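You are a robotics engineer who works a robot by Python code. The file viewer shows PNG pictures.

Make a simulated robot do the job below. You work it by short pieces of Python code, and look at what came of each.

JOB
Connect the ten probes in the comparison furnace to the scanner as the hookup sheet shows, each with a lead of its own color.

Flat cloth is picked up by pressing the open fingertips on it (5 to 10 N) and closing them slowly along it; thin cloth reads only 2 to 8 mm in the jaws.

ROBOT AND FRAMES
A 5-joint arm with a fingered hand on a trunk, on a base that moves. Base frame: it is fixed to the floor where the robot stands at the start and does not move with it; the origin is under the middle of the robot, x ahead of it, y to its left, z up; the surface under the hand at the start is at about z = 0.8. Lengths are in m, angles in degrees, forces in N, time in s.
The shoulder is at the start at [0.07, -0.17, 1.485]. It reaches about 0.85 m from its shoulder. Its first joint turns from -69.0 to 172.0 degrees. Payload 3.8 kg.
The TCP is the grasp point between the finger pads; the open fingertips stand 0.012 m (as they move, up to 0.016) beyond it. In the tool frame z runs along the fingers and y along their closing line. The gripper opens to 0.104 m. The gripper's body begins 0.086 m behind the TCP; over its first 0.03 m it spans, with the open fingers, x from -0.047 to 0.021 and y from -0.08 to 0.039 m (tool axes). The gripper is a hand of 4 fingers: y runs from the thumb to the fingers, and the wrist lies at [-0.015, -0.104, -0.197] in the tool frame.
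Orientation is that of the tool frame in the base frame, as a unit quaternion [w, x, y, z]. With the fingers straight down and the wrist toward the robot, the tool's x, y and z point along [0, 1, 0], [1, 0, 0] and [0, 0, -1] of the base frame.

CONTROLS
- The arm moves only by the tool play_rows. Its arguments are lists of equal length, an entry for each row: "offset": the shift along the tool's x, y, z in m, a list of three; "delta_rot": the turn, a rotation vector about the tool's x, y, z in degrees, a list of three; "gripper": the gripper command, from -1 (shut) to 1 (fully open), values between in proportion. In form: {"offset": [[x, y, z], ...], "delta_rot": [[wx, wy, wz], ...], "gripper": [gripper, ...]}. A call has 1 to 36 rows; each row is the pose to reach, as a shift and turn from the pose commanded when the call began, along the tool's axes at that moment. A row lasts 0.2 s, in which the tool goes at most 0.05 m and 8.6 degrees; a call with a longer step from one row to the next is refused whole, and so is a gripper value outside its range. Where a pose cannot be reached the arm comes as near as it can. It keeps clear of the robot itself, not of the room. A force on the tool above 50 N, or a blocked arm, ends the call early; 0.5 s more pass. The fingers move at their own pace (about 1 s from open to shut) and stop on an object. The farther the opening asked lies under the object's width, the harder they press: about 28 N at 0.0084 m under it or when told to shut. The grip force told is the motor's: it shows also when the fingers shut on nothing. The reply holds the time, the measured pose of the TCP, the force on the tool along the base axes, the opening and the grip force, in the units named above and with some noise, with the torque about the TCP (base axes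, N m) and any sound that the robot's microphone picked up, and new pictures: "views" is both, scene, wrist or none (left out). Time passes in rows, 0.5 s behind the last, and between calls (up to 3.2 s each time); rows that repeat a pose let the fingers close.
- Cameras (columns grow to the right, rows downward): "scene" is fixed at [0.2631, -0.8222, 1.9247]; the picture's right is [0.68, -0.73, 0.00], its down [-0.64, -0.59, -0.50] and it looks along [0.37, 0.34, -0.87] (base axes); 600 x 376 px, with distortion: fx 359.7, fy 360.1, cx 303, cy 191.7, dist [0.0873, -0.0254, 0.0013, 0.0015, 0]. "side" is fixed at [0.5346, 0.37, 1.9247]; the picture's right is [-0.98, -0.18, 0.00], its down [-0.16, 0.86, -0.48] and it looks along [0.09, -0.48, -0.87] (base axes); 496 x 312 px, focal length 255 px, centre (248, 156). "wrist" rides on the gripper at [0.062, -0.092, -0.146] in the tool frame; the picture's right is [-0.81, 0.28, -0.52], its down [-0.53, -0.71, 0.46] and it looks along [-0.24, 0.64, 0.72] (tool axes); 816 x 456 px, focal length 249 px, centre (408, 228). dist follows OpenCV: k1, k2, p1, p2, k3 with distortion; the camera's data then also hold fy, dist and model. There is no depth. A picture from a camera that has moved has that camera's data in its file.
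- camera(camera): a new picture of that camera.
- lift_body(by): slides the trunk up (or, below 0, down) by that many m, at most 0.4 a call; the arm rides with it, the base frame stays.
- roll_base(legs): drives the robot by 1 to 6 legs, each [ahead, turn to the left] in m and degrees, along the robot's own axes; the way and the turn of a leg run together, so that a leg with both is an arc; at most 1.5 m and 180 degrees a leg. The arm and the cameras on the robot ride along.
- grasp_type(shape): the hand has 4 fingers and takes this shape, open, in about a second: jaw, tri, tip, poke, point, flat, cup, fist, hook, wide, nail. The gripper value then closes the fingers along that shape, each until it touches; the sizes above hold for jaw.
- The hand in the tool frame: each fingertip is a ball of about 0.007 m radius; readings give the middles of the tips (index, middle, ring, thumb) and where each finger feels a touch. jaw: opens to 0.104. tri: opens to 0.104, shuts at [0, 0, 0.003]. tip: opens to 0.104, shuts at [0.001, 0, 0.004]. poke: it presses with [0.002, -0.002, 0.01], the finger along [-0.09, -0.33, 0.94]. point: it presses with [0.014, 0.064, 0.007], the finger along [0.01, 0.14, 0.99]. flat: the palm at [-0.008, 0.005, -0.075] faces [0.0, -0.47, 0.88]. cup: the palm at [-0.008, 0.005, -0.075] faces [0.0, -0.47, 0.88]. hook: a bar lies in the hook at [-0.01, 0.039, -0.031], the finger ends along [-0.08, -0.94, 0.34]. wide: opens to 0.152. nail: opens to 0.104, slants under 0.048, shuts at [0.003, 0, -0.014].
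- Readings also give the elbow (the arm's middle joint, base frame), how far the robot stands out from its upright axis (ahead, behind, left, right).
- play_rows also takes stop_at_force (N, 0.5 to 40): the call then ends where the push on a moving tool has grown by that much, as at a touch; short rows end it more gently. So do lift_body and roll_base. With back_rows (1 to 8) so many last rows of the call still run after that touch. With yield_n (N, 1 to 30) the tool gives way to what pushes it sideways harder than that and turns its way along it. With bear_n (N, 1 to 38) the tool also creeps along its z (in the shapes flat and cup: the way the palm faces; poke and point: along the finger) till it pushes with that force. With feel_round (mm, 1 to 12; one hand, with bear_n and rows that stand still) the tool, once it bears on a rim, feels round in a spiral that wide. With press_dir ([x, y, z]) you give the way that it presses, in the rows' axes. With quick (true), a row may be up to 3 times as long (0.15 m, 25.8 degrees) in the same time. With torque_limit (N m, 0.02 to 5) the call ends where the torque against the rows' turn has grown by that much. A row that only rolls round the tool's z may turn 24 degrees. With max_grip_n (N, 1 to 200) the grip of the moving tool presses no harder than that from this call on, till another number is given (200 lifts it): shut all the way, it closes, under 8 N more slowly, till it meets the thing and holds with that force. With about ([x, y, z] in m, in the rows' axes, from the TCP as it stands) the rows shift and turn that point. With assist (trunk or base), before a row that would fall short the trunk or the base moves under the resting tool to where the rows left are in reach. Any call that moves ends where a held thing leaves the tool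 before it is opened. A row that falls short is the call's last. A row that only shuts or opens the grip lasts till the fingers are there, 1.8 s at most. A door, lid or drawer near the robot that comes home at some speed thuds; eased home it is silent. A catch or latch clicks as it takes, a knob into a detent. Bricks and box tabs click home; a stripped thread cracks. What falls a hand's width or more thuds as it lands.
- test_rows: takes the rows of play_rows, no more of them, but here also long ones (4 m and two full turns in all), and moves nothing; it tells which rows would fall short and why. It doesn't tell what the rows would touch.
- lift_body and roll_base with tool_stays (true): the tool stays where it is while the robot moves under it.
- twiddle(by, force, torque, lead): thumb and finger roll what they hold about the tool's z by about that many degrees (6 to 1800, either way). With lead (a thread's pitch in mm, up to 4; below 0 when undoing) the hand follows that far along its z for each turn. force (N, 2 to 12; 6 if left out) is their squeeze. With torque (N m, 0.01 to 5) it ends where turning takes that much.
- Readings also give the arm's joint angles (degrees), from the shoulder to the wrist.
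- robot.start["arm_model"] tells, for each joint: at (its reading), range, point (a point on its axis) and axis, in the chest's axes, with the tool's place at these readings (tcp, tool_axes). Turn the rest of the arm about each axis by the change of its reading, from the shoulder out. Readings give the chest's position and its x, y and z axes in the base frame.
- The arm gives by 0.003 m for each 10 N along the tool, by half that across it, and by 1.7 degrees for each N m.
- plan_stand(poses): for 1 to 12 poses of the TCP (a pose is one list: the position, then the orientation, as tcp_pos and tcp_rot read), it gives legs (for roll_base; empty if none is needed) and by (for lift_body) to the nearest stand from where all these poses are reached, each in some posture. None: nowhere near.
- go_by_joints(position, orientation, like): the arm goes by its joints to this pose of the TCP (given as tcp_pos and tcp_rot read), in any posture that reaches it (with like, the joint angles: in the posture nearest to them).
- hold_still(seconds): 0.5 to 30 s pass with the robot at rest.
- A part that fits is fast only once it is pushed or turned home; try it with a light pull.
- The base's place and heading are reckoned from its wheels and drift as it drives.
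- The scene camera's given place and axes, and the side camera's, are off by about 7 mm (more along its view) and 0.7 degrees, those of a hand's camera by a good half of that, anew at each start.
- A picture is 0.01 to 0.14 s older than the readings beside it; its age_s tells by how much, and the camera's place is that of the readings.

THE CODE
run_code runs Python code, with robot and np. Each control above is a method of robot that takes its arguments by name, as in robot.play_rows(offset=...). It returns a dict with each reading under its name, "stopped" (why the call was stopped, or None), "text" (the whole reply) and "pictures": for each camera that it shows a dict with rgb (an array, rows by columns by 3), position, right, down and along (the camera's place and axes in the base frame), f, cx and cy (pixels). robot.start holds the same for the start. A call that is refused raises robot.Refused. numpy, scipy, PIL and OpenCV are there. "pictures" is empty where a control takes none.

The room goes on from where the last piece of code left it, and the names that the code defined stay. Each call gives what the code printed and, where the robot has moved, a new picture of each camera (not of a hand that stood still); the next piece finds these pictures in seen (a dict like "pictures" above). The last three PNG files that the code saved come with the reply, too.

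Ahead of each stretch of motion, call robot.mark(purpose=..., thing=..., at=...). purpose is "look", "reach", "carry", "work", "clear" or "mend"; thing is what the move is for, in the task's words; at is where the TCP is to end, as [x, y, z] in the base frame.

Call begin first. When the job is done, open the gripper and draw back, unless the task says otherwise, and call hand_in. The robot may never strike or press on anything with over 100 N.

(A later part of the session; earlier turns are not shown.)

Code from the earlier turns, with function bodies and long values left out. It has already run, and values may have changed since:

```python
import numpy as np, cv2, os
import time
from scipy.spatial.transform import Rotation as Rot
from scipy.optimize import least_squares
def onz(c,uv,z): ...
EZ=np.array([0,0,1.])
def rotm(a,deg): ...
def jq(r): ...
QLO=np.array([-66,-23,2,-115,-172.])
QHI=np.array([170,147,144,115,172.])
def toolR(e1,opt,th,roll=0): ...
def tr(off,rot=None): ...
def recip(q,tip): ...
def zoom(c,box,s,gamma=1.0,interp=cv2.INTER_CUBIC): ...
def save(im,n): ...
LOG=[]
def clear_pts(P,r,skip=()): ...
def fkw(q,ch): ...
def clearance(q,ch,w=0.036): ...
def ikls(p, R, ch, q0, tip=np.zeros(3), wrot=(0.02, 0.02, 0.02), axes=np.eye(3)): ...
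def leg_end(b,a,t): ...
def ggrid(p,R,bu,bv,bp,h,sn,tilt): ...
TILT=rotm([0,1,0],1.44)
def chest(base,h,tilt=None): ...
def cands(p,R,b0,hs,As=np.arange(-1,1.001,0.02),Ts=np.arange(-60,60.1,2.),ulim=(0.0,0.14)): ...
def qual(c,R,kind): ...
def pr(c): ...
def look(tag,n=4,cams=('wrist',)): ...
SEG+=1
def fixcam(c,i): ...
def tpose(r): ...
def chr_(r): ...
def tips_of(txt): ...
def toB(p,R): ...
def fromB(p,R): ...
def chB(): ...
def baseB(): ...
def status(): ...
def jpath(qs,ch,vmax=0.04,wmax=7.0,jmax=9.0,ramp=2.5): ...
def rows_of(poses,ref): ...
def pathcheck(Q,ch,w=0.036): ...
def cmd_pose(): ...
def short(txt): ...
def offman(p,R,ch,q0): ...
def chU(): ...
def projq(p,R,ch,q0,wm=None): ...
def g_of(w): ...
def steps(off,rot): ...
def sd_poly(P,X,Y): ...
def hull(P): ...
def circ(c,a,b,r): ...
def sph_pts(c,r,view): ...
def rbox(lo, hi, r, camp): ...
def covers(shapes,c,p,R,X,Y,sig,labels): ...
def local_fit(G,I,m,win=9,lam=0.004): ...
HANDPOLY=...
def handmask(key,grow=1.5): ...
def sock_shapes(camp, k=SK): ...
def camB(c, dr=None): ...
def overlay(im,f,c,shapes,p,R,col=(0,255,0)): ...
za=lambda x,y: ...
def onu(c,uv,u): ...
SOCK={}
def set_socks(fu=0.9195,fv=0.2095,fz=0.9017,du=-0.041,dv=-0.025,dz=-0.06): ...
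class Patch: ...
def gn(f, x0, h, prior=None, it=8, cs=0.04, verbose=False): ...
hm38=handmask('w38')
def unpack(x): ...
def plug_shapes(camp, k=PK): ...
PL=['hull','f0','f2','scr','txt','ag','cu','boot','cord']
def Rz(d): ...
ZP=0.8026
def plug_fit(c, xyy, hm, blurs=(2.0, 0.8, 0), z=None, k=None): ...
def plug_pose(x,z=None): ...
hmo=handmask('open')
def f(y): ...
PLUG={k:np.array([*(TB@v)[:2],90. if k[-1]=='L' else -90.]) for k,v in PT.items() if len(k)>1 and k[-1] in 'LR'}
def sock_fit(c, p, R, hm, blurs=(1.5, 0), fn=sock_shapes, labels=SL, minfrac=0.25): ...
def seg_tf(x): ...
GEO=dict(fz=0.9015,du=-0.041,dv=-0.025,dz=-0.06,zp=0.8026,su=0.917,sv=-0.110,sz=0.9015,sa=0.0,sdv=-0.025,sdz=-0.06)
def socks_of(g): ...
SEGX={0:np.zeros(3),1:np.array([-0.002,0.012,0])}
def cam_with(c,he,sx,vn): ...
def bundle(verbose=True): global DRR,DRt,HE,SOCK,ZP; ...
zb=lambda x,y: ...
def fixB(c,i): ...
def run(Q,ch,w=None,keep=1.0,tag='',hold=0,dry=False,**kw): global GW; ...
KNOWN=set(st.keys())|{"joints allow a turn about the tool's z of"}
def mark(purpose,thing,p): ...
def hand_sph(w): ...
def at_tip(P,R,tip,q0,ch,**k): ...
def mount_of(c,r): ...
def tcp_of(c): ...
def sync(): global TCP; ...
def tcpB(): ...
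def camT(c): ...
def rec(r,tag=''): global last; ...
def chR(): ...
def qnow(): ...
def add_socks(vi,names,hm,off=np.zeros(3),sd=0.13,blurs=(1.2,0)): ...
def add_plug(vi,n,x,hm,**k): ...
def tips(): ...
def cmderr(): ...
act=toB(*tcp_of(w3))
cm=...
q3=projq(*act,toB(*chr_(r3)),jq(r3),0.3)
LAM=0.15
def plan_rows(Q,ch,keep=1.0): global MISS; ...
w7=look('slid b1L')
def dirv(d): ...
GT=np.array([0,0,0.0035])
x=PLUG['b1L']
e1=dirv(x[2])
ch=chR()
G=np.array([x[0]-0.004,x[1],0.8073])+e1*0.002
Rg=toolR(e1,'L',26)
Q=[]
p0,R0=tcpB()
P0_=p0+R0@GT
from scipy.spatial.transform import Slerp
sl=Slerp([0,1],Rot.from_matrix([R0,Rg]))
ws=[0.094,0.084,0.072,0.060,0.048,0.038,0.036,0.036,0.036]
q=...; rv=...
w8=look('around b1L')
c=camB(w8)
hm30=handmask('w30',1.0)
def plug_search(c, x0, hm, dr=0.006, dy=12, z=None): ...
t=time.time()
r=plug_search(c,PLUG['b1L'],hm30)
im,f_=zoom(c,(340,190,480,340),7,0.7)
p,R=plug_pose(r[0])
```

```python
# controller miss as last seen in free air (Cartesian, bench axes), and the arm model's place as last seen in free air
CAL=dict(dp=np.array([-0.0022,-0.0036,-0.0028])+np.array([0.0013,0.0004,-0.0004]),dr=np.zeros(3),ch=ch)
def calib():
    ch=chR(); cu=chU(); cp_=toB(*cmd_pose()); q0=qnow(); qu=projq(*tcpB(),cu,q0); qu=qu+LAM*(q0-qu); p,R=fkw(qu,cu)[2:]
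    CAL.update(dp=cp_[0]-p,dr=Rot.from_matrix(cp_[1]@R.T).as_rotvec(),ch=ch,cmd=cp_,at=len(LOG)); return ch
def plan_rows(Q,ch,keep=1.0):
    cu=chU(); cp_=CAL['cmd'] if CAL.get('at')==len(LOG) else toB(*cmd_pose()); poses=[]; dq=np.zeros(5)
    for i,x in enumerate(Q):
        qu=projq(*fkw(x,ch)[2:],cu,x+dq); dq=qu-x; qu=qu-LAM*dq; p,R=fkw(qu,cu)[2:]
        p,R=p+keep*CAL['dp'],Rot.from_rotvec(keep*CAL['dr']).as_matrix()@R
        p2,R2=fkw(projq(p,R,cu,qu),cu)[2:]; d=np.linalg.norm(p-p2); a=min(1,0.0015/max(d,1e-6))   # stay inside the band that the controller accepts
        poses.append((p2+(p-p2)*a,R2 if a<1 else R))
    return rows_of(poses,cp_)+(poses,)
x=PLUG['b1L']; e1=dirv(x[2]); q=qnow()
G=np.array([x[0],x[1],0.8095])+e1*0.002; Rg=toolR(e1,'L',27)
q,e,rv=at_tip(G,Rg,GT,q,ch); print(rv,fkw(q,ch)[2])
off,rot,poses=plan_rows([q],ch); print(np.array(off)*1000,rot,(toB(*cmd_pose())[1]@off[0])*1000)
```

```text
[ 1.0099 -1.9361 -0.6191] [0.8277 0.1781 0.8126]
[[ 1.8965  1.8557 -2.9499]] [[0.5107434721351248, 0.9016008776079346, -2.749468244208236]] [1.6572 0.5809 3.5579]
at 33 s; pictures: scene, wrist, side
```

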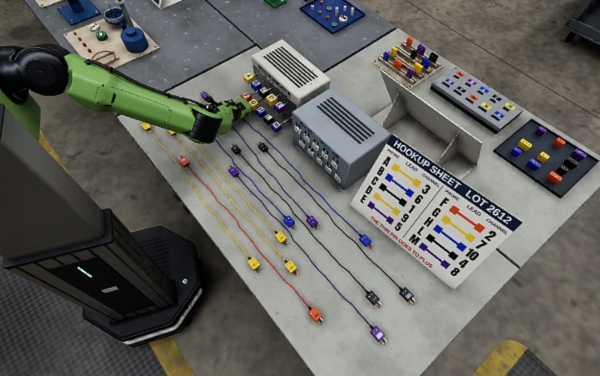

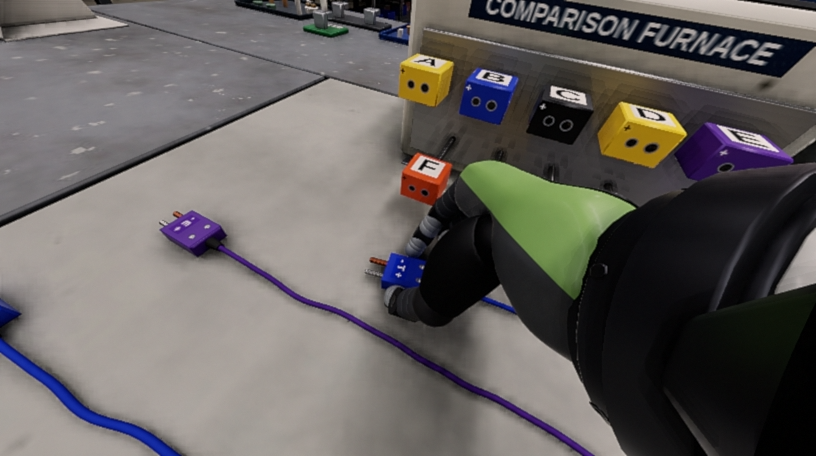

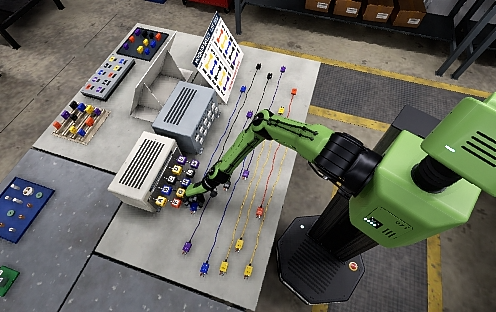

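```python
G[2]=0.8085; q,e,rv=at_tip(G-[0.001,0,0],Rg,GT,q,ch)
mark('reach','blue lead, left plug',fkw(q,ch)[2])
r=run([q,q,q],ch,w=[0.036,0.030,0.0],tag='grip'); print(last['fingertips'],last.get('ft_torque'))
w9=look('grip b1L'); c=camB(w9); r=plug_fit(c,PLUG['b1L'],hm30); print(r)
im,f_=zoom(c,(340,190,480,340),7,0.7); p,R=plug_pose(r[0]); overlay(im,f_,c,plug_shapes(R.T@(c['position']-p)),p,R); save(im,'a.png')
print('tips in plug frame',(tips()-p)@R*1000); pt,Rt=tcpB(); print([(pt+Rt@np.array(t)-p)@R*1000 for t in last['touch'] if t])
```

```text
[grip] 3 rows; miss mm [ 2.8 -0.4  0. ] deg [-0.29 -0.15 -0.07]
tcpB [0.8295 0.1777 0.8116] q [-31.6  56.5  74.9  -9.9 110.3] F [-0.5232  0.1275  2.7   ] w 0.0229 ff 28.0 base [ 0.131  0.1   67.304] tilt [ 2.05 -0.86] stop stopped in row 3: the arm was blocked (hand on something outside); the commanded pose is now the measured one
['mean force: [-1.6, -0.76, 4.85]', 'touch: [[0.0007, 0.0142, 0.0032], -, -, [0.0015, -0.0112, 0.0025]]', 'stops so far: 1', 'stopped in row 3: the arm was blocked (hand on something outside); the commanded pose is now the measured one']
[[0.0011, 0.0174, 0.0029], [-0.0088, -0.0032, -0.0582], [-0.0247, -0.0047, -0.0657], [0.0021, -0.0163, 0.0016]] [0.02, 0.03, -0.02]
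(array([  0.8314,   0.1778, 100.5931]), array([0.0001, 0.0001, 0.3119]), np.float32(0.050814494), np.float64(0.39960726558664705))
tips in plug frame [[-15.0542 -15.6143   4.5922]
 [-14.6098  18.1209   4.9423]]
[array([-15.2577, -12.4324,   4.0226]), array([-14.7532,  12.9848,   4.0592])]
at 35 s; pictures: scene, wrist, side, a.png
```

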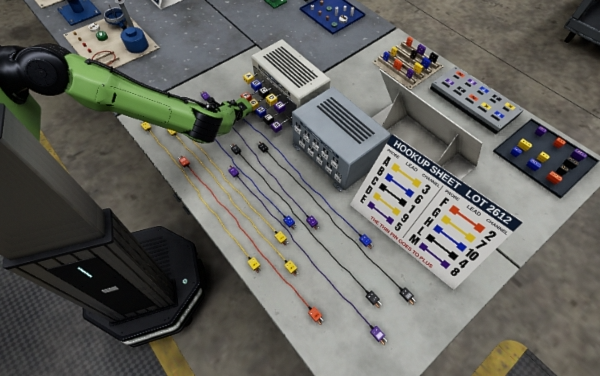

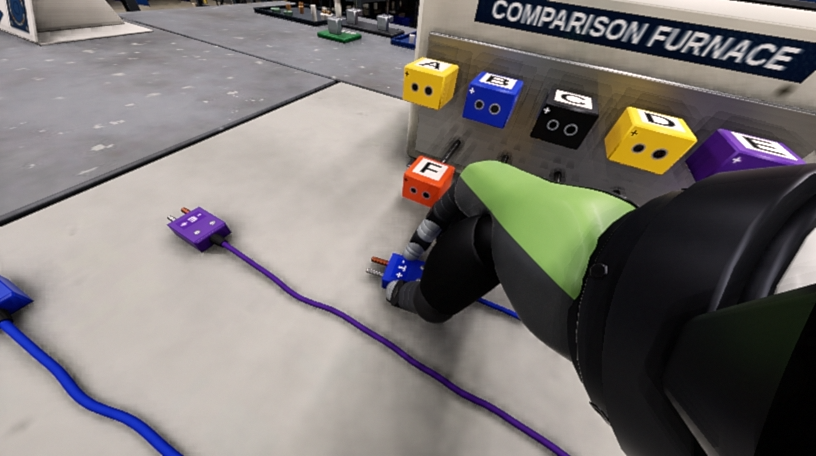

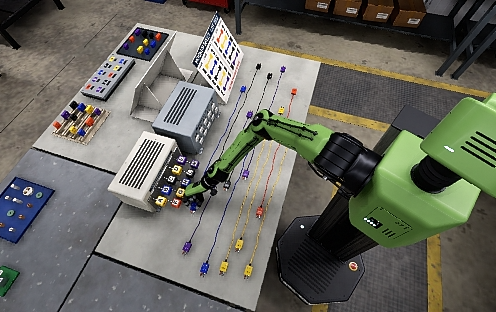

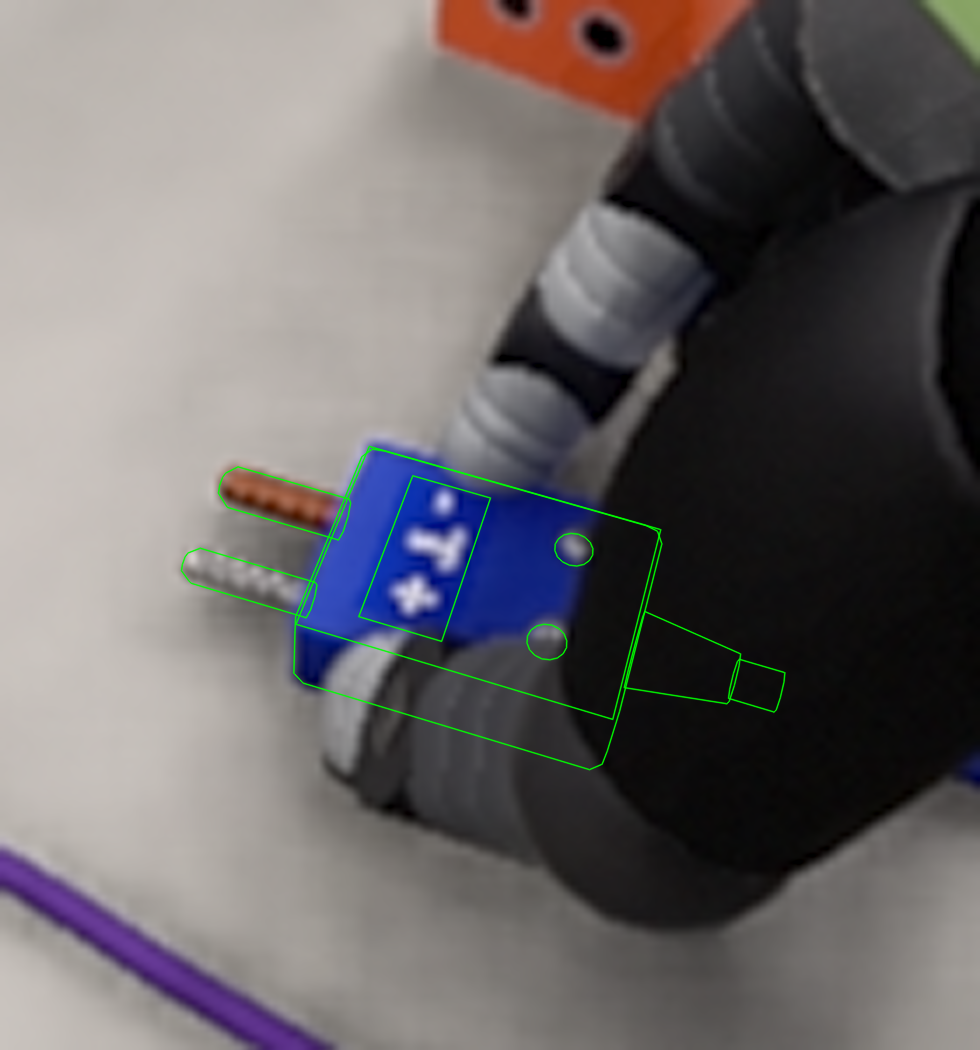

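```python
sync(); status(); cmderr()
pt,Rt=tcpB(); HOLD0=(Rt.T@(p-pt),Rt.T@R); print(HOLD0)
w,_=recip(qnow(),np.zeros(3)); n=chB()[1]@w[:3]; n/=np.linalg.norm(n); n*=np.sign(n[0])
for d in(-0.035,-0.025,-0.015,-0.006,-0.003,0,0.003,0.006,0.015): print(d,tr(Rt.T@n*d)['text'].split('\n')[0][:150])
print(tr(Rt.T@EZ*0.02)['text'])
print(LOG[-1]['text'])
```

```text
tcpB [0.8295 0.1777 0.8116] q [-31.6  56.5  74.9  -9.9 110.3] F [-0.5232  0.1275  2.7   ] w 0.0229 ff 28.0 base [ 0.131  0.1   67.304] tilt [ 2.05 -0.86] stop stopped in row 3: the arm was blocked (hand on something outside); the commanded pose is now the measured one
cmd-act mm [-23.6 -13.7  12.4] deg [ 0.31 -0.55 -0.1 ] normal [ 0.71  0.56 -0.43 -0.18  0.35  0.11] tangent mm [-2.5  2.8 -0.5] along -29.7 rot/along [-0.18  0.32  0.06]
(array([0.0126, 0.0016, 0.0133]), array([[ 0.8886,  0.0132,  0.4584],
       [-0.0045, -0.9993,  0.0375],
       [ 0.4586, -0.0354, -0.888 ]]))
-0.035 would fall short: row 1 (row 1: the arm can't take that pose from this posture; short by 0.034 m and 0.0 degrees; no clear posture reaches the last po
-0.025 would fall short: row 1 (row 1: the arm can't take that pose from this posture; short by 0.023 m and 0.0 degrees; the last pose is in reach with the t
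-0.015 would fall short: row 1 (row 1: the arm can't take that pose from this posture; short by 0.014 m and 0.0 degrees; no clear posture reaches the last po
-0.006 would fall short: row 1 (row 1: the arm can't take that pose from this posture; short by 0.004 m and 0.0 degrees; no clear posture reaches the last po
-0.003 every row is in reach
0 every row is in reach
0.003 every row is in reach
0.006 every row is in reach
0.015 would fall short: row 1 (row 1: the arm can't take that pose from this posture; short by 0.013 m and 0.0 degrees; no clear posture reaches the last po
would fall short: row 1 (row 1: the arm can't take that pose from this posture; short by 0.012 m and 1.0 degrees; no clear posture reaches the last pose from here; with assist the robot looks for a place from which the rows are in reach)
fingertips at the last pose, as now bent (base frame): [[0.833, 0.051, 0.843], [0.812, 0.013, 0.891], [0.811, -0.005, 0.891], [0.8, 0.05, 0.843]]
clock: 35.2
tcp_pos: [0.8403, 0.0577, 0.8118]
tcp_rot: [-0.157, 0.669, 0.704, 0.177]
wrist_force: [-0.5, 0.2, 2.7]
mean force: [-1.6, -0.76, 4.85]
ft_torque: [0.02, 0.03, -0.02]
grip_width: 0.0229
finger_force: 28.0
shape: tip
fingertips: [[0.0011, 0.0174, 0.0029], [-0.0088, -0.0032, -0.0582], [-0.0247, -0.0047, -0.0657], [0.0021, -0.0163, 0.0016]]
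touch: [[0.0007, 0.0142, 0.0032], -, -, [0.0015, -0.0112, 0.0025]]
joint angles: [-31.6, 56.5, 0.0, 74.9, 0.0, -9.9, 110.3]
elbow: [0.5251, -0.1538, 1.1794]
joints allow a turn about the tool's z of: [0.0, 0.0]
trunk travel left (down, up): [-0.808, 0.132]
robot x, y, heading: [0.1389, 0.0796, 59.2]
stands out: [0.366, 0.272, 0.31, 0.683]
chest position: [0.1845, 0.0513, 1.3588]
chest axes: [[0.5116, 0.8592, 0.0001], [-0.8586, 0.5113, 0.0388], [0.0333, -0.0199, 0.9992]]
stops so far: 1
stopped in row 3: the arm was blocked (hand on something outside); the commanded pose is now the measured one
at 35 s; pictures: scene, wrist, side
```

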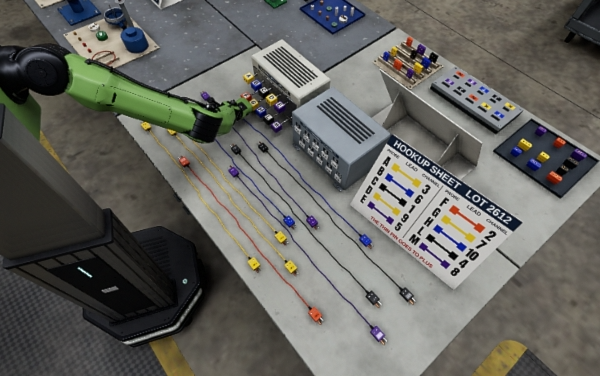

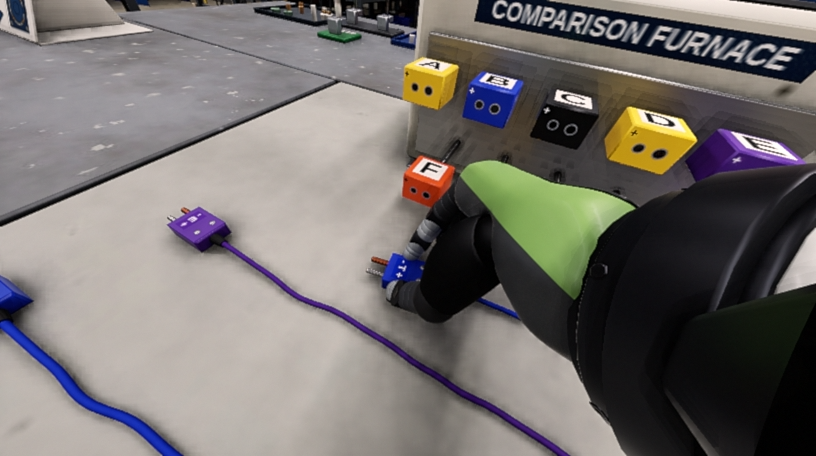

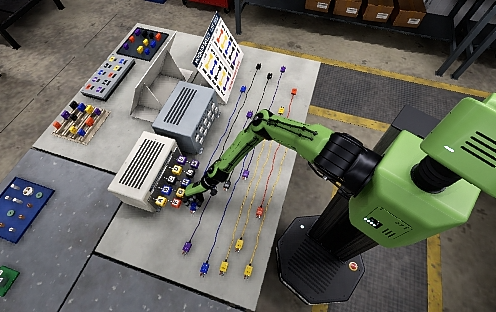

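```python
cu=chU(); cpz=toB(*cmd_pose()); q=qnow()
def mk(act,d,rv): return act[0]+np.array(d)/1000,Rot.from_rotvec(rv,degrees=True).as_matrix()@act[1]
a7=toB(*tcp_of(w7)); data=[('now',tcpB(),cpz,q),('slid',a7,mk(a7,[-19.2,-11.8,4.6],[0.36,-0.52,0.11]),jq(w7['rd'])),('hover',act,cm,q3)]
for wm in (0.6,0.8,1.0,1.3):
    for nm,a,c_,q_ in data:
        qp=projq(*a,cu,q_,wm); p,R=fkw(qp,cu)[2:]; print(wm,nm,((c_[0]-p)*1000).round(1),Rot.from_matrix(c_[1]@R.T).as_rotvec(degrees=True).round(2),'| off-manifold',round(offman(*c_,cu,qp)[0]*1000,1))
```

```text
0.6 now [-4.5 -2.3  0. ] [-0.26  0.74  0.36] | off-manifold -1.0
0.6 slid [-6.5 -1.8  0.4] [-0.26  0.72  0.24] | off-manifold -1.0
0.6 hover [-2.8  1.1  0.7] [-0.41 -0.06 -0.29] | off-manifold -0.0
0.8 now [-2.3 -0.5 -2.2] [-0.06  0.25  0.18] | off-manifold -1.0
0.8 slid [-3.8  0.9 -1.2] [-0.07  0.32  0.18] | off-manifold -1.0
0.8 hover [-2.1  2.2 -0.5] [-0.21 -0.33 -0.27] | off-manifold -0.0
1.0 now [-1.2  0.5 -3.4] [ 0.06 -0.01  0.08] | off-manifold -1.0
1.0 slid [-2.3  2.6 -2.3] [0.05 0.07 0.15] | off-manifold -1.0
1.0 hover [-1.8  2.7 -1.2] [-0.1  -0.46 -0.26] | off-manifold -0.0
1.3 now [-0.3  1.3 -4.3] [ 0.16 -0.22  0.01] | off-manifold -1.0
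1.3 slid [-1.   4.  -3.3] [ 0.16 -0.15  0.13] | off-manifold -1.0
1.3 hover [-1.5  3.1 -1.7] [-0.02 -0.56 -0.25] | off-manifold -0.0
at 35 s; pictures: scene, wrist, side
```

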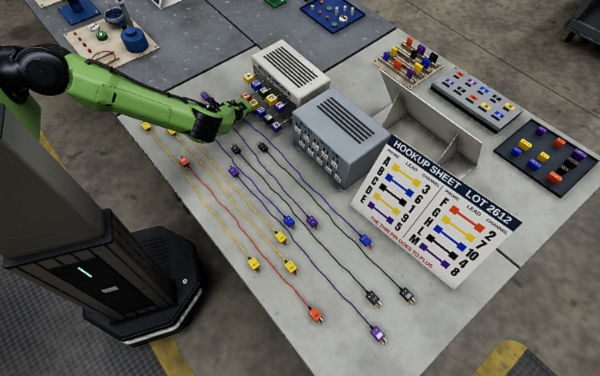

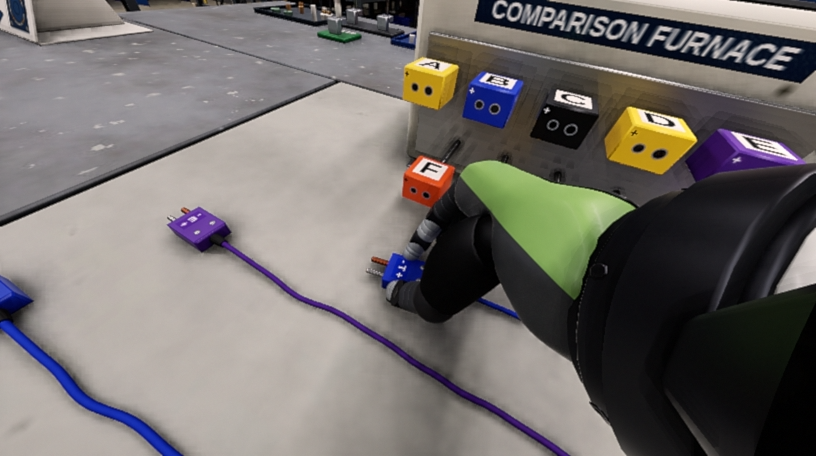

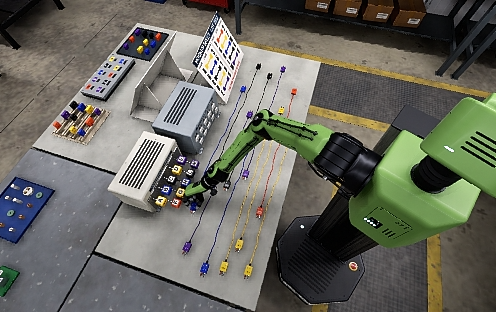

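```python
WM=1.0; LAM=0.0
def set_tilt():
    global TILT
    TILT=rotm(EZ,-baseB()[2])@chB()[1]
set_tilt(); print(Rot.from_matrix(TILT).as_rotvec(degrees=True))
def hnow(): return 0.5485+(-last['trunk travel left (down, up)'][0])+0.003+0.0002
def gap(q,b,h):
    ch=chest(b,h); cu=(np.array([b[0],b[1],h-0.002]),rotm(EZ,b[2])); p,R=fkw(q,ch)[2:]; p2,R2=fkw(q,cu)[2:]
    w,_=recip(q,np.zeros(3)); f=ch[1]@w[:3]; tq=ch[1]@w[3:]
    return (f@(p-p2)+tq@Rot.from_matrix(R@R2.T).as_rotvec())*np.linalg.norm(f)/(f@f+tq@tq)
print('gap now',gap(qnow(),baseB(),hnow()), chest(baseB(),hnow())[0],chB()[0])
def pr(c): print(f"a {c['a']:.3f} t {c['t']:.1f} h {c['h']:.3f} b",c['b'].round(3),'q',c['q'].round(),'k',c['k'].round(1),'ax',c['ax'].round(1),f"s {c['smin']:.2f} gap {c.get('gap',0)*1000:.0f} qc {c['qc']:.1f} tot {c.get('tot',0):.1f}")
def tool_for(pp,Rp,hold): 
    R=Rp@hold[1].T; return pp-R@hold[0],R
pi,Ri=tool_for(SOCK['H']-[0.008,0,0],np.eye(3),HOLD0)
cs=cands(pi,Ri,baseB(),np.arange(1.10,1.47,0.04)+hnow()-1.38,As=np.arange(-.5,.5,.02),Ts=np.arange(-40,40,2.),ulim=(0.03,0.145))
for c_ in cs: c_['gap']=gap(c_['q'],c_['b'],c_['h']); c_['tot']=qual(c_,Ri,'ins')+abs(c_['a'])*4+abs(c_['t'])/25+(c_['gap']/0.008)**2
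best={}
for c_ in sorted(cs,key=lambda c:c['tot']): best.setdefault(round(c_['h'],2),[]).append(c_)
for h,l in sorted(best.items()):
    pr(l[0]); pr(min(l,key=lambda c:abs(c['gap'])))
```

```text
[ 2.2234 -0.004   0.0274]
gap now 0.02841432038830065 [0.1794 0.0793 1.3587] [0.1799 0.0782 1.3588]
a -0.417 t 38.0 h 1.080 b [  0.104  -0.309 105.304] q [  40.   71.   37. -114.  140.] k [-1.5 -1.8 -0.1] ax [ 0.7 -0.3  0.7] s 0.20 gap -29 qc 16.4 tot 32.4
a -0.417 t 38.0 h 1.080 b [  0.104  -0.309 105.304] q [  40.   71.   37. -114.  140.] k [-1.5 -1.8 -0.1] ax [ 0.7 -0.3  0.7] s 0.20 gap -29 qc 16.4 tot 32.4
a -0.333 t 26.0 h 1.120 b [ 0.075 -0.225 93.304] q [  35.   63.   48. -114.  141.] k [-1.3 -1.8 -0.1] ax [ 0.8 -0.2  0.6] s 0.19 gap -21 qc 15.9 tot 25.3
a -0.333 t 26.0 h 1.120 b [ 0.075 -0.225 93.304] q [  35.   63.   48. -114.  141.] k [-1.3 -1.8 -0.1] ax [ 0.8 -0.2  0.6] s 0.19 gap -21 qc 15.9 tot 25.3
a -0.270 t 18.0 h 1.160 b [ 0.067 -0.161 85.304] q [  30.   58.   55. -114.  142.] k [-1.1 -1.7  0.1] ax [0.9 0.  0.5] s 0.19 gap -15 qc 13.2 tot 18.6
a -0.270 t 18.0 h 1.160 b [ 0.067 -0.161 85.304] q [  30.   58.   55. -114.  142.] k [-1.1 -1.7  0.1] ax [0.9 0.  0.5] s 0.19 gap -15 qc 13.2 tot 18.6
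a -0.200 t 10.4 h 1.200 b [ 0.071 -0.091 77.664] q [  24.   53.   63. -113.  144.] k [-0.8 -1.5  0.2] ax [0.9 0.2 0.4] s 0.18 gap -8 qc 10.6 tot 12.7
a -0.178 t 8.0 h 1.200 b [ 0.074 -0.069 75.304] q [  22.   52.   67. -114.  143.] k [-0.7 -1.5  0.2] ax [0.9 0.2 0.4] s 0.18 gap -5 qc 11.7 tot 13.0
a -0.160 t 6.9 h 1.240 b [ 0.078 -0.051 74.217] q [  19.   50.   66. -110.  146.] k [-0.7 -1.4  0.4] ax [0.9 0.3 0.3] s 0.18 gap -5 qc 6.6 tot 7.8
a -0.131 t 4.0 h 1.240 b [ 0.084 -0.023 71.304] q [  17.   49.   71. -111.  146.] k [-0.6 -1.4  0.4] ax [0.9 0.3 0.3] s 0.18 gap -1 qc 7.6 tot 8.3
a -0.120 t 4.1 h 1.280 b [ 0.089 -0.013 71.45 ] q [  14.   47.   67. -106.  149.] k [-0.5 -1.3  0.5] ax [0.9 0.4 0.3] s 0.17 gap -2 qc 3.5 tot 4.2
a -0.100 t 2.2 h 1.280 b [ 0.094  0.007 69.533] q [  12.   47.   71. -107.  148.] k [ 0.5  1.3 -0.5] ax [-0.9 -0.4 -0.2] s 0.17 gap -1 qc 3.8 tot 4.3
a -0.060 t 0.3 h 1.320 b [ 0.108  0.044 67.594] q [   7.   45.   71. -103.  151.] k [ 0.4  1.2 -0.7] ax [-0.9 -0.5 -0.2] s 0.16 gap -3 qc 1.6 tot 2.0
a -0.080 t 2.1 h 1.320 b [ 0.101  0.025 69.389] q [   9.   45.   68. -102.  151.] k [ 0.4  1.2 -0.7] ax [-0.9 -0.5 -0.2] s 0.16 gap -0 qc 1.7 tot 2.1
a -0.031 t 0.0 h 1.360 b [ 0.119  0.071 67.304] q [  3.  43.  69. -97. 154.] k [ 0.3  1.  -0.8] ax [-0.8 -0.5 -0.1] s 0.16 gap -2 qc 1.2 tot 1.5
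a -0.055 t 2.0 h 1.360 b [ 0.111  0.049 69.304] q [  5.  44.  65. -96. 154.] k [ 0.4  1.1 -0.8] ax [-0.8 -0.5 -0.1] s 0.16 gap 0 qc 1.4 tot 1.7
a 0.000 t 0.2 h 1.400 b [ 0.131  0.1   67.482] q [ -1.  42.  65. -91. 158.] k [ 0.2  0.9 -0.9] ax [-0.8 -0.6 -0. ] s 0.15 gap -2 qc 1.1 tot 1.1
a -0.020 t 1.8 h 1.400 b [ 0.123  0.081 69.09 ] q [  1.  42.  62. -90. 158.] k [ 0.3  0.9 -0.9] ax [-0.8 -0.6 -0.1] s 0.15 gap 1 qc 1.2 tot 1.4
a 0.020 t 2.0 h 1.440 b [ 0.138  0.118 69.257] q [ -3.  40.  58. -83. 161.] k [ 0.2  0.8 -1. ] ax [-0.8 -0.6  0. ] s 0.14 gap 1 qc 1.5 tot 1.6
a 0.020 t 2.0 h 1.440 b [ 0.138  0.118 69.257] q [ -3.  40.  58. -83. 161.] k [ 0.2  0.8 -1. ] ax [-0.8 -0.6  0. ] s 0.14 gap 1 qc 1.5 tot 1.6
at 35 s; pictures: none, as the robot has not moved
```

```python
ch=calib(); print(CAL['dp']*1000); q=qnow(); p0,R0=tcpB(); Q=[]
for d in((-0.001,0,0.004),(-0.005,0,0.012),(-0.012,0,0.024),(-0.02,-0.002,0.036),(-0.026,-0.004,0.045),(-0.028,-0.005,0.048)):
    q,e,rv=ikls(p0+d,R0,ch,q); Q.append(q)
print(rv,q); pathcheck(Q,ch,0.025)
mark('carry','blue lead, left plug',SOCK['H']-[0.015,0,-0.006])
r=run(Q,ch,tag='lift'); print(last['fingertips']); cmderr()
def hold_pose(x,H0):
    # x: slide in tool axes (3) and turn about the pinch point in tool axes (3)
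    dR=Rot.from_rotvec(x[3:]).as_matrix(); return GT+dR@(H0[0]-GT)+x[:3],dR@H0[1]
def hold_fit(c,H0,hm,sd=(0.001,0.0004,0.001,0.03,0.15,0.03),blurs=(1.2,0),x0=None):
    ct=camT(c); x=np.zeros(6) if x0 is None else np.array(x0,float)
    for b in blurs:
        P=Patch(ct,plug_shapes,PL,*hold_pose(x,H0),hm,blur=b,drop=('txt','cord'))
        x,s,rms=gn(lambda y:P.res(*hold_pose(y,H0)),x,[1e-4]*3+[4e-3]*3,prior=lambda y:y/np.array(sd),it=6)
    H=hold_pose(x,H0); tp=H[0]+H[1]@[0.0145,0,0]; t0=H0[0]+H0[1]@[0.0145,0,0]
    print('slide mm',(x[:3]*1000).round(2),'turn',np.degrees(x[3:]).round(1),'sd',(s[:3]*1000).round(2),np.degrees(s[3:]).round(1),'rms',round(float(rms),3),'pin tips moved (plug axes) mm',(H0[1].T@(tp-t0)*1000).round(2))
    return H
def view_hold(c,H,box=(340,200,470,330),s=6,socks=(),gam=0.7):
    ct=camT(c); im,f_=zoom(ct,box,s,gam); raw=im.copy(); overlay(im,f_,ct,plug_shapes(H[1].T@(ct['position']-H[0])),*H); cb=camB(c)
    for n in socks: overlay(im,f_,cb,(sock_shapes if n.isalpha() else chan_shapes)(cb['position']-SOCK[n]),SOCK[n],np.eye(3) if n.isalpha() else Rz(GEO['sa']),(255,0,0))
    return np.hstack([raw,im])
HANDPOLY['shut']=np.array([(401,257),(405,246),(411,236),(418,222),(428,208),(443,191),(459,172),(469,162),(493,159),(520,167),(550,180),(600,187),(637,204),(668,186),(730,170),(816,160),(816,456),(614,456),(590,385),(560,345),(520,322),(497,289),(470,304),(450,319),(436,325),(415,316),(393,307),(385,300),(385,289),(390,282),(399,278),(407,281),(419,280),(422,267),(427,255),(438,238),(428,246),(420,259),(410,260)],float)
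hms=handmask('shut',1.0)
print('on the bench:'); H9=hold_fit(w9,HOLD0,hms,blurs=(0,))
w10=look('lifted b1L'); H10=hold_fit(w10,HOLD0,hms); save(view_hold(w10,H10),'a.png')
```

```text
[-1.1625  0.5018 -3.3536]
[-7.2734  5.1477 -1.6197] [-50.5038  76.5712  92.8766 -23.9489 135.1015]
6 rows; hand 0.003 fl 4 @ 0 arm 0.199 table min tcp z 0.816 smin 0.131
[lift] 6 rows; miss mm [-0.9 -2.  -2.1] deg [0.46 0.44 0.22]
tcpB [0.8007 0.1709 0.8573] q [-50.5  76.4  92.8 -23.2 135.3] F [-0.1551  1.089  -0.5   ] w 0.0242 ff 12.4 base [ 0.131  0.1   67.304] tilt [ 2.08 -0.87] stop None
['touch: [[0.0002, 0.0125, 0.0023], -, -, [0.0003, -0.0122, 0.0032]]', 'stops so far: 1']
[[-0.0002, 0.0187, 0.0029], [-0.0089, -0.0021, -0.0582], [-0.0252, -0.004, -0.0663], [0.0003, -0.0163, 0.0017]]
cmd-act mm [-9.6 -8.  14.6] deg [-0.27 -0.59 -0.13] normal [ 0.34  0.64 -0.69 -0.14  0.11 -0.03] tangent mm [-3.4  3.8  1.8] along -18.5 rot/along [0.25 0.56 0.13]
on the bench:
slide mm [ 0.13 -0.21 -0.41] turn [-0.4 -0.3 -0.2] sd [0.18 0.26 0.47] [0.7 0.7 0.5] rms 0.044 pin tips moved (plug axes) mm [-0.09  0.21  0.28]
slide mm [-1.14 -0.31 -0.34] turn [-0.3  0.2 -1.3] sd [0.18 0.26 0.47] [0.9 0.8 0.5] rms 0.047 pin tips moved (plug axes) mm [-1.13  0.82 -0.1 ]
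at 37 s; pictures: scene, wrist, side, a.png
```

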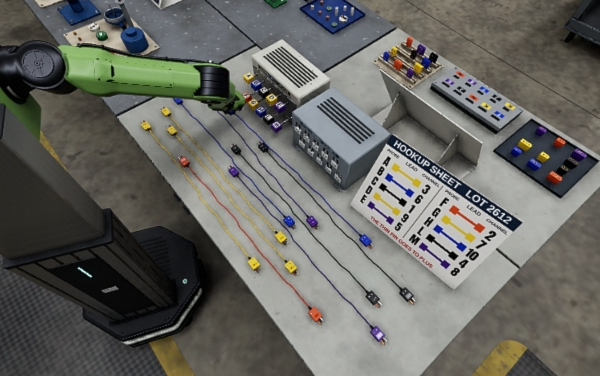

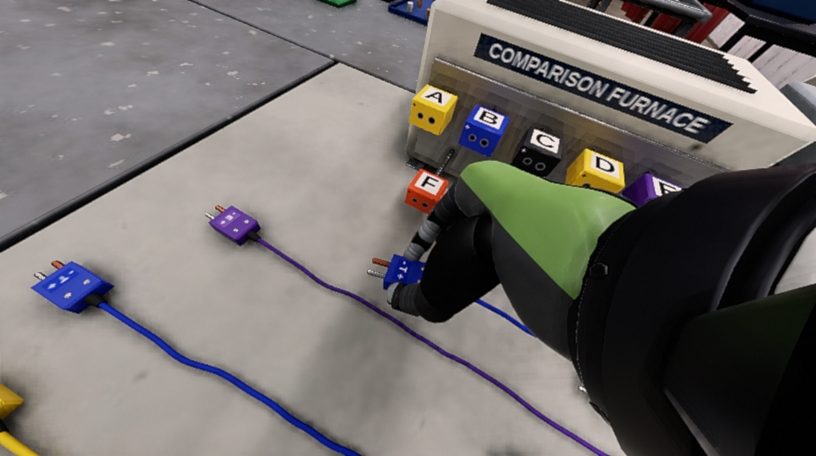

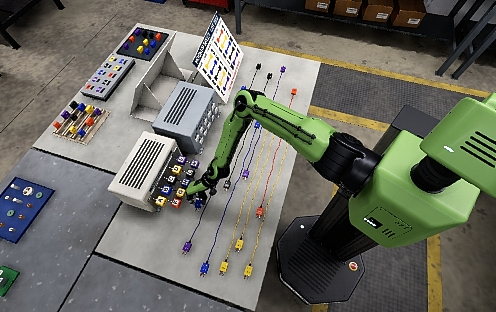

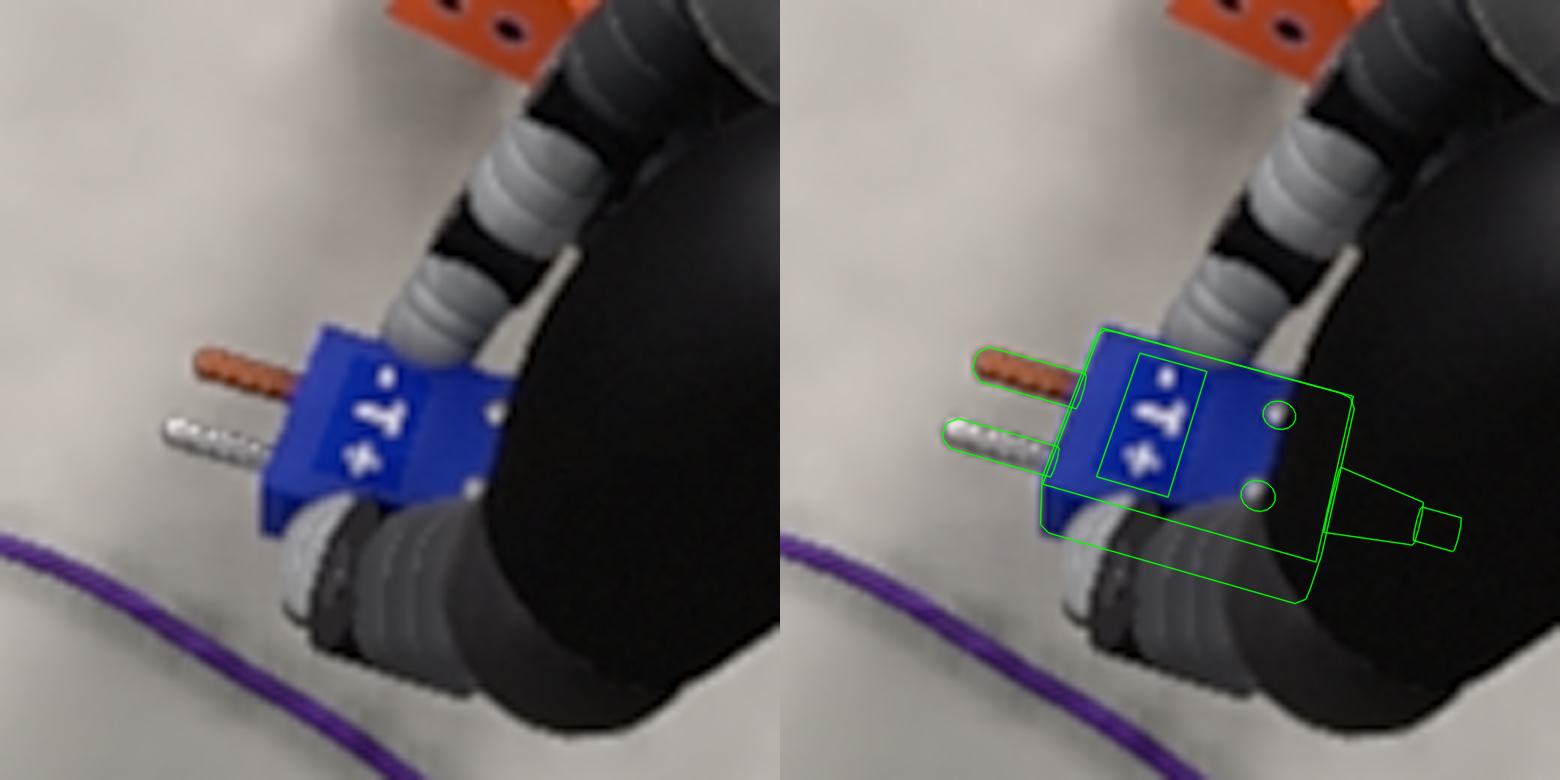

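```python
HOLD=H10; ch=calib(); print(CAL['dp']*1000)
def ins_stand(n,hold,hs=None,As=np.arange(-.5,.5,.02),Ts=np.arange(-40,40,2.),ulim=(0.03,0.145),top=4,b0=None):
    Rs=np.eye(3) if n.isalpha() else Rz(GEO['sa'])
    pi,Ri=tool_for(SOCK[n]-[0.009,0,0],Rs,hold); h0=hnow()
    hs=[h0]+[h for h in np.arange(1.12,1.475,0.04) if abs(h-h0)>0.02] if hs is None else hs
    cs=cands(pi,Ri,baseB() if b0 is None else b0,hs,As=As,Ts=Ts,ulim=ulim)
    for c_ in cs: c_['gap']=gap(c_['q'],c_['b'],c_['h']); c_['tot']=qual(c_,Ri,'ins')+abs(c_['a'])*3+abs(c_['t'])/25+(c_['gap']/0.009)**2+(0.8+3*abs(c_['h']-h0) if abs(c_['h']-h0)>0.001 else 0)
    cs=sorted(cs,key=lambda c:c['tot']); seen_={}
    for c_ in cs:
        if len(seen_)<top and round(c_['h'],2) not in seen_: seen_[round(c_['h'],2)]=c_; pr(c_)
    return list(seen_.values())
c1=ins_stand('H',HOLD)[0]
def plug_ik(pp,Rp,ch,q0,hold=None,**k):
    hold=hold or HOLD; p,R=tool_for(np.array(pp,float),Rp,hold); return ikls(p,R,ch,q0,tip=hold[0]+hold[1]@[0.0145,0,0],**k)
chn=chest(c1['b'],c1['h']); qpre,e,rv=plug_ik(SOCK['H']+[-0.05,0,0.008],np.eye(3),chn,c1['q']); print(qpre,rv,fkw(qpre,ch)[2])
def plug_clear(Q,ch,hold):
    P=np.array([[0.0145,0.0055,0],[0.0145,-0.0055,0],[0,0.012,-0.004],[0,-0.012,-0.004],[-0.035,0.012,-0.004],[-0.035,-0.012,-0.004],[-0.046,0,0]])@hold[1].T+hold[0]
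    cl=[clear_pts(fkw(q,ch)[2]+P@fkw(q,ch)[3].T,0.003) for q in Q]; i=int(np.argmin([c[0] for c in cl])); print('plug clear',round(cl[i][0],3),cl[i][1],'@',i)
Q=jpath([qnow(),qpre],ch); pathcheck(Q,ch,0.025); plug_clear(Q,ch,HOLD); print(np.array([fkw(q,ch)[2] for q in Q]).round(3))
```

```text
[-0.357   2.5611 -0.4842]
a -0.039 t 0.0 h 1.360 b [ 0.116  0.064 67.304] q [  5.  43.  67. -97. 154.] k [ 0.3  1.1 -0.8] ax [-0.9 -0.5 -0.1] s 0.16 gap -2 qc 1.3 tot 1.5
a 0.000 t -0.6 h 1.400 b [ 0.131  0.1   66.753] q [  0.  41.  65. -91. 158.] k [ 0.2  0.9 -0.9] ax [-0.8 -0.6 -0. ] s 0.15 gap -2 qc 1.1 tot 2.1
a 0.035 t 0.0 h 1.440 b [ 0.144  0.132 67.304] q [ -4.  40.  60. -84. 161.] k [ 0.2  0.8 -0.9] ax [-0.8 -0.6  0. ] s 0.14 gap -1 qc 1.4 tot 2.6
a -0.063 t 0.0 h 1.320 b [ 0.106  0.042 67.304] q [   9.   45.   70. -103.  151.] k [ 0.4  1.2 -0.6] ax [-0.9 -0.4 -0.2] s 0.16 gap -2 qc 1.6 tot 2.8
[  -1.2316   42.0812   78.7707 -104.6841  158.6481] [-1.0733 -0.7645 -0.058 ] [0.8308 0.1321 0.8589]
18 rows; hand -0.009 fu 3 @ 8 arm 0.204 table min tcp z 0.858 smin 0.072
plug clear -0.006 fl @ 13
[[0.807 0.17  0.858]
 [0.818 0.169 0.86 ]
 [0.835 0.166 0.863]
 [0.852 0.162 0.867]
 [0.867 0.156 0.87 ]
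 [0.879 0.15  0.872]
 [0.889 0.143 0.874]
 [0.896 0.136 0.874]
 [0.9   0.13  0.874]
 [0.901 0.124 0.873]
 [0.899 0.119 0.872]
 [0.895 0.116 0.869]
 [0.887 0.114 0.866]
 [0.876 0.115 0.864]
 [0.862 0.118 0.861]
 [0.847 0.124 0.859]
 [0.837 0.129 0.859]
 [0.831 0.132 0.859]]
at 37 s; pictures: scene, wrist, side
```

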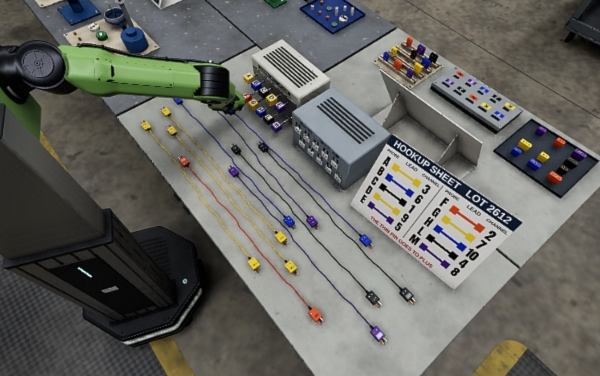

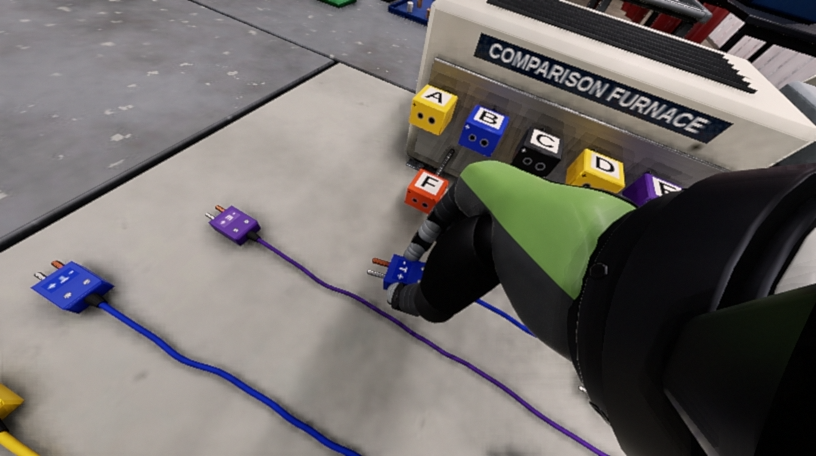

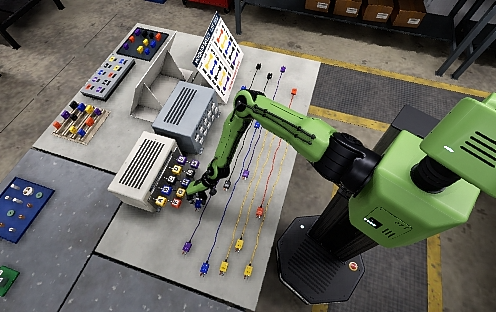

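```python
def cpath(q0,q1,ch,lift=0.0,bow=(0,0,0),N=9,**k):
    # TCP on a line (with an arch), the spare joints near their blend
    p0,p1=fkw(q0,ch)[2],fkw(q1,ch)[2]; qs=[np.array(q0)]; W_=np.array([1,1,1,0.7,0.7])*0.001
    for s in np.linspace(0,1,N+1)[1:-1]:
        P=p0+(p1-p0)*s+(np.array(bow)+[0,0,lift])*np.sin(np.pi*s)**0.8; ql=q0+(q1-q0)*s
        qs.append(least_squares(lambda q:np.r_[(fkw(q,ch)[2]-P)*5,(q-ql)*W_],np.clip(ql,QLO+5.1,QHI-5.1),bounds=(QLO+5,QHI-5),x_scale=10).x)
    return jpath(qs+[q1],ch,**k)
Q=cpath(qnow(),qpre,ch,bow=(-0.01,0,0.005)); pathcheck(Q,ch,0.025); plug_clear(Q,ch,HOLD); print(np.array([np.r_[fkw(q,ch)[2]*100,q,(fkw(q,ch)[3]@HOLD[1])[2]] for q in Q]).round(1))
run(Q,ch,dry=True)
```

```text
18 rows; hand 0.038 fl 3 @ 0 arm 0.204 table min tcp z 0.858 smin 0.067
plug clear 0.016 fl @ 17
[[  80.    17.    85.8  -50.3   75.8   93.3  -25.2  135.2   -0.1    0.1    1. ]
 [  80.    16.9   85.9  -49.9   75.1   95.2  -30.   136.2   -0.1    0.1    1. ]
 [  80.    16.5   86.   -48.9   73.5   97.6  -37.1  137.8   -0.1    0.     1. ]
 [  80.    16.3   86.1  -46.6   70.6   99.5  -43.8  139.3   -0.1    0.     1. ]
 [  80.1   16.    86.2  -44.1   67.6  100.8  -50.   140.8   -0.1    0.     1. ]
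 [  80.2   15.8   86.2  -41.3   64.5  101.6  -55.9  142.1   -0.1    0.     1. ]
 [  80.4   15.5   86.2  -38.4   61.5  101.9  -61.6  143.5   -0.    -0.     1. ]
 [  80.5   15.3   86.3  -35.1   58.6  102.   -67.3  144.7   -0.    -0.     1. ]
 [  80.6   15.1   86.3  -31.7   55.8  101.5  -72.8  145.9   -0.    -0.     1. ]
 [  80.8   14.9   86.3  -28.1   53.2  100.7  -78.2  147.1   -0.    -0.     1. ]
 [  81.    14.7   86.3  -24.3   50.8   99.2  -83.5  148.4    0.    -0.     1. ]
 [  81.2   14.5   86.3  -20.4   48.7   97.2  -88.5  149.6    0.    -0.     1. ]
 [  81.4   14.3   86.2  -16.4   46.8   94.6  -93.1  151.     0.    -0.     1. ]
 [  81.7   14.1   86.2  -12.3   45.1   91.3  -97.3  152.6    0.    -0.     1. ]
 [  82.1   13.8   86.1   -8.3   43.8   87.4 -100.9  154.5    0.    -0.     1. ]
 [  82.5   13.6   86.    -4.7   42.8   83.4 -103.2  156.4    0.    -0.     1. ]
 [  82.9   13.3   85.9   -2.4   42.3   80.4 -104.3  157.9    0.    -0.     1. ]
 [  83.1   13.2   85.9   -1.2   42.1   78.8 -104.7  158.6    0.    -0.     1. ]]
dry ok 18 (np.float64(0.007464204548602524), np.float64(6.659914819567002))
at 37 s; pictures: scene, wrist, side
```

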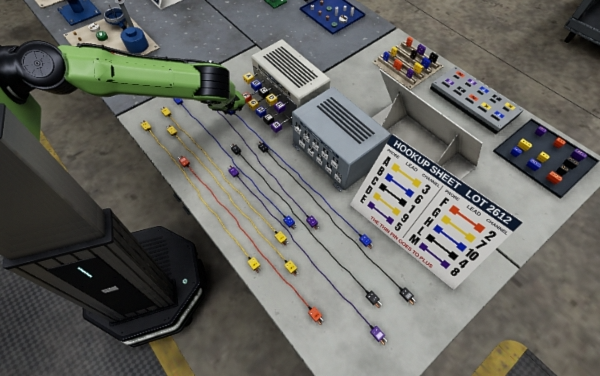

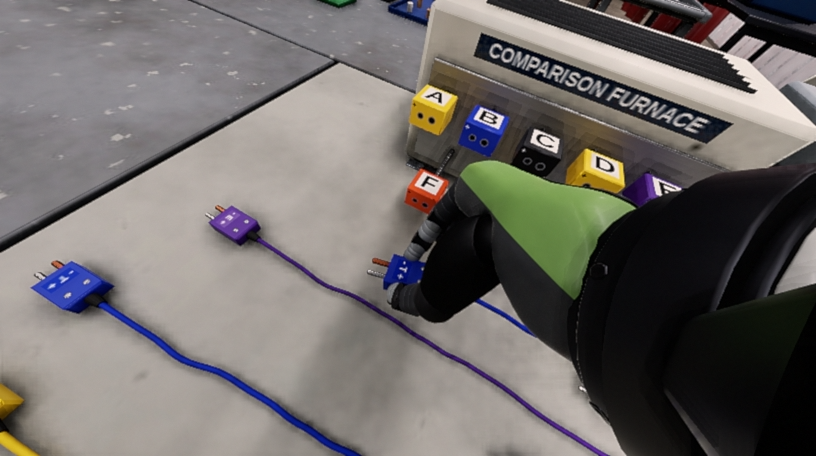

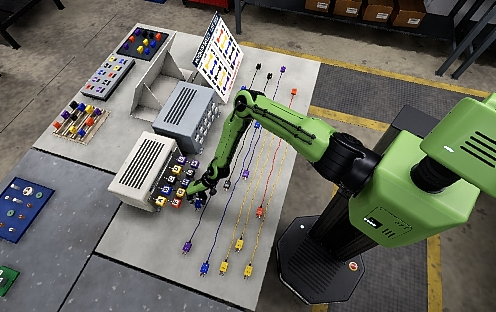

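```python
def roll(legs,tag='roll'):
    global SEG
    r=rec(robot.roll_base(legs=[[float(a),float(t)] for a,t in legs]),tag); SEG+=1; SEGX[SEG]=SEGX[SEG-1].copy(); set_tilt(); status()
    extra=[l for l in r['text'].split('\n') if l.split(':')[0] not in KNOWN|{'touch','stops so far'}]
    if extra: print(extra)
    return r
def lift(by,tag='trunk',**k):
    r=rec(robot.lift_body(by=float(by),**k),tag); set_tilt(); status(); return r
mark('carry','blue lead, left plug',SOCK['H']-[0.015,0,-0.006])
roll([[c1['a'],0]])
ch=calib(); print(CAL['dp']*1000)
qpre,e,rv=plug_ik(SOCK['H']+[-0.042,0,0.003],np.eye(3),ch,qpre); print(qpre,rv,plug_ik(SOCK['H']+[-0.009,0,0],np.eye(3),ch,qpre)[2])
Q=cpath(qnow(),qpre,ch,bow=(-0.008,0,0.006)); pathcheck(Q,ch,0.025); plug_clear(Q,ch,HOLD)
r=run(Q,ch,tag='swing',keep=0.5)
w11=look('pre H'); HOLD=hold_fit(w11,HOLD,hms); save(view_hold(w11,HOLD,(310,170,470,330),5,socks='GHL'),'a.png')
```

```text
tcpB [0.7856 0.1362 0.8596] q [-50.4  76.4  92.7 -23.3 134.8] F [-0.2829 -0.1413  0.6   ] w 0.0233 ff 12.8 base [ 0.121  0.061 67.304] tilt [ 2.11 -0.81] stop None
[ 1.5512 -3.1685 -1.2277]
[   0.324    41.9096   75.9025 -102.7748  157.6271] [-0.4918 -0.3384 -0.0336] [0.2557 0.1492 0.0354]
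18 rows; hand 0.053 fl 3 @ 0 arm 0.201 table min tcp z 0.854 smin 0.067
plug clear 0.024 fl @ 17
[swing] 18 rows; miss mm [ -1.2 -32.2 -17.3] deg [-3.46  1.33 -3.47]
tcpB [0.8212 0.065  0.8365] q [   0.1   41.7   70.7 -102.3  158.3] F [-1.0611 -1.0602 -1.    ] w 0.0238 ff 12.3 base [ 0.121  0.062 67.304] tilt [ 2.07 -0.86] stop stopped in row 18: the arm was blocked; the commanded pose is now the measured one
['touch: [[0.0003, 0.0135, 0.0032], -, -, [0.0011, -0.0121, 0.0035]]', 'stops so far: 2', 'stopped in row 18: the arm was blocked; the commanded pose is now the measured one']
slide mm [ 0.3  -0.32 -0.82] turn [-0.1  0.8  0.9] sd [0.15 0.24 0.41] [0.6 0.7 0.4] rms 0.072 pin tips moved (plug axes) mm [-0.08 -0.06  1.26]
at 44 s; pictures: scene, wrist, side, a.png
```

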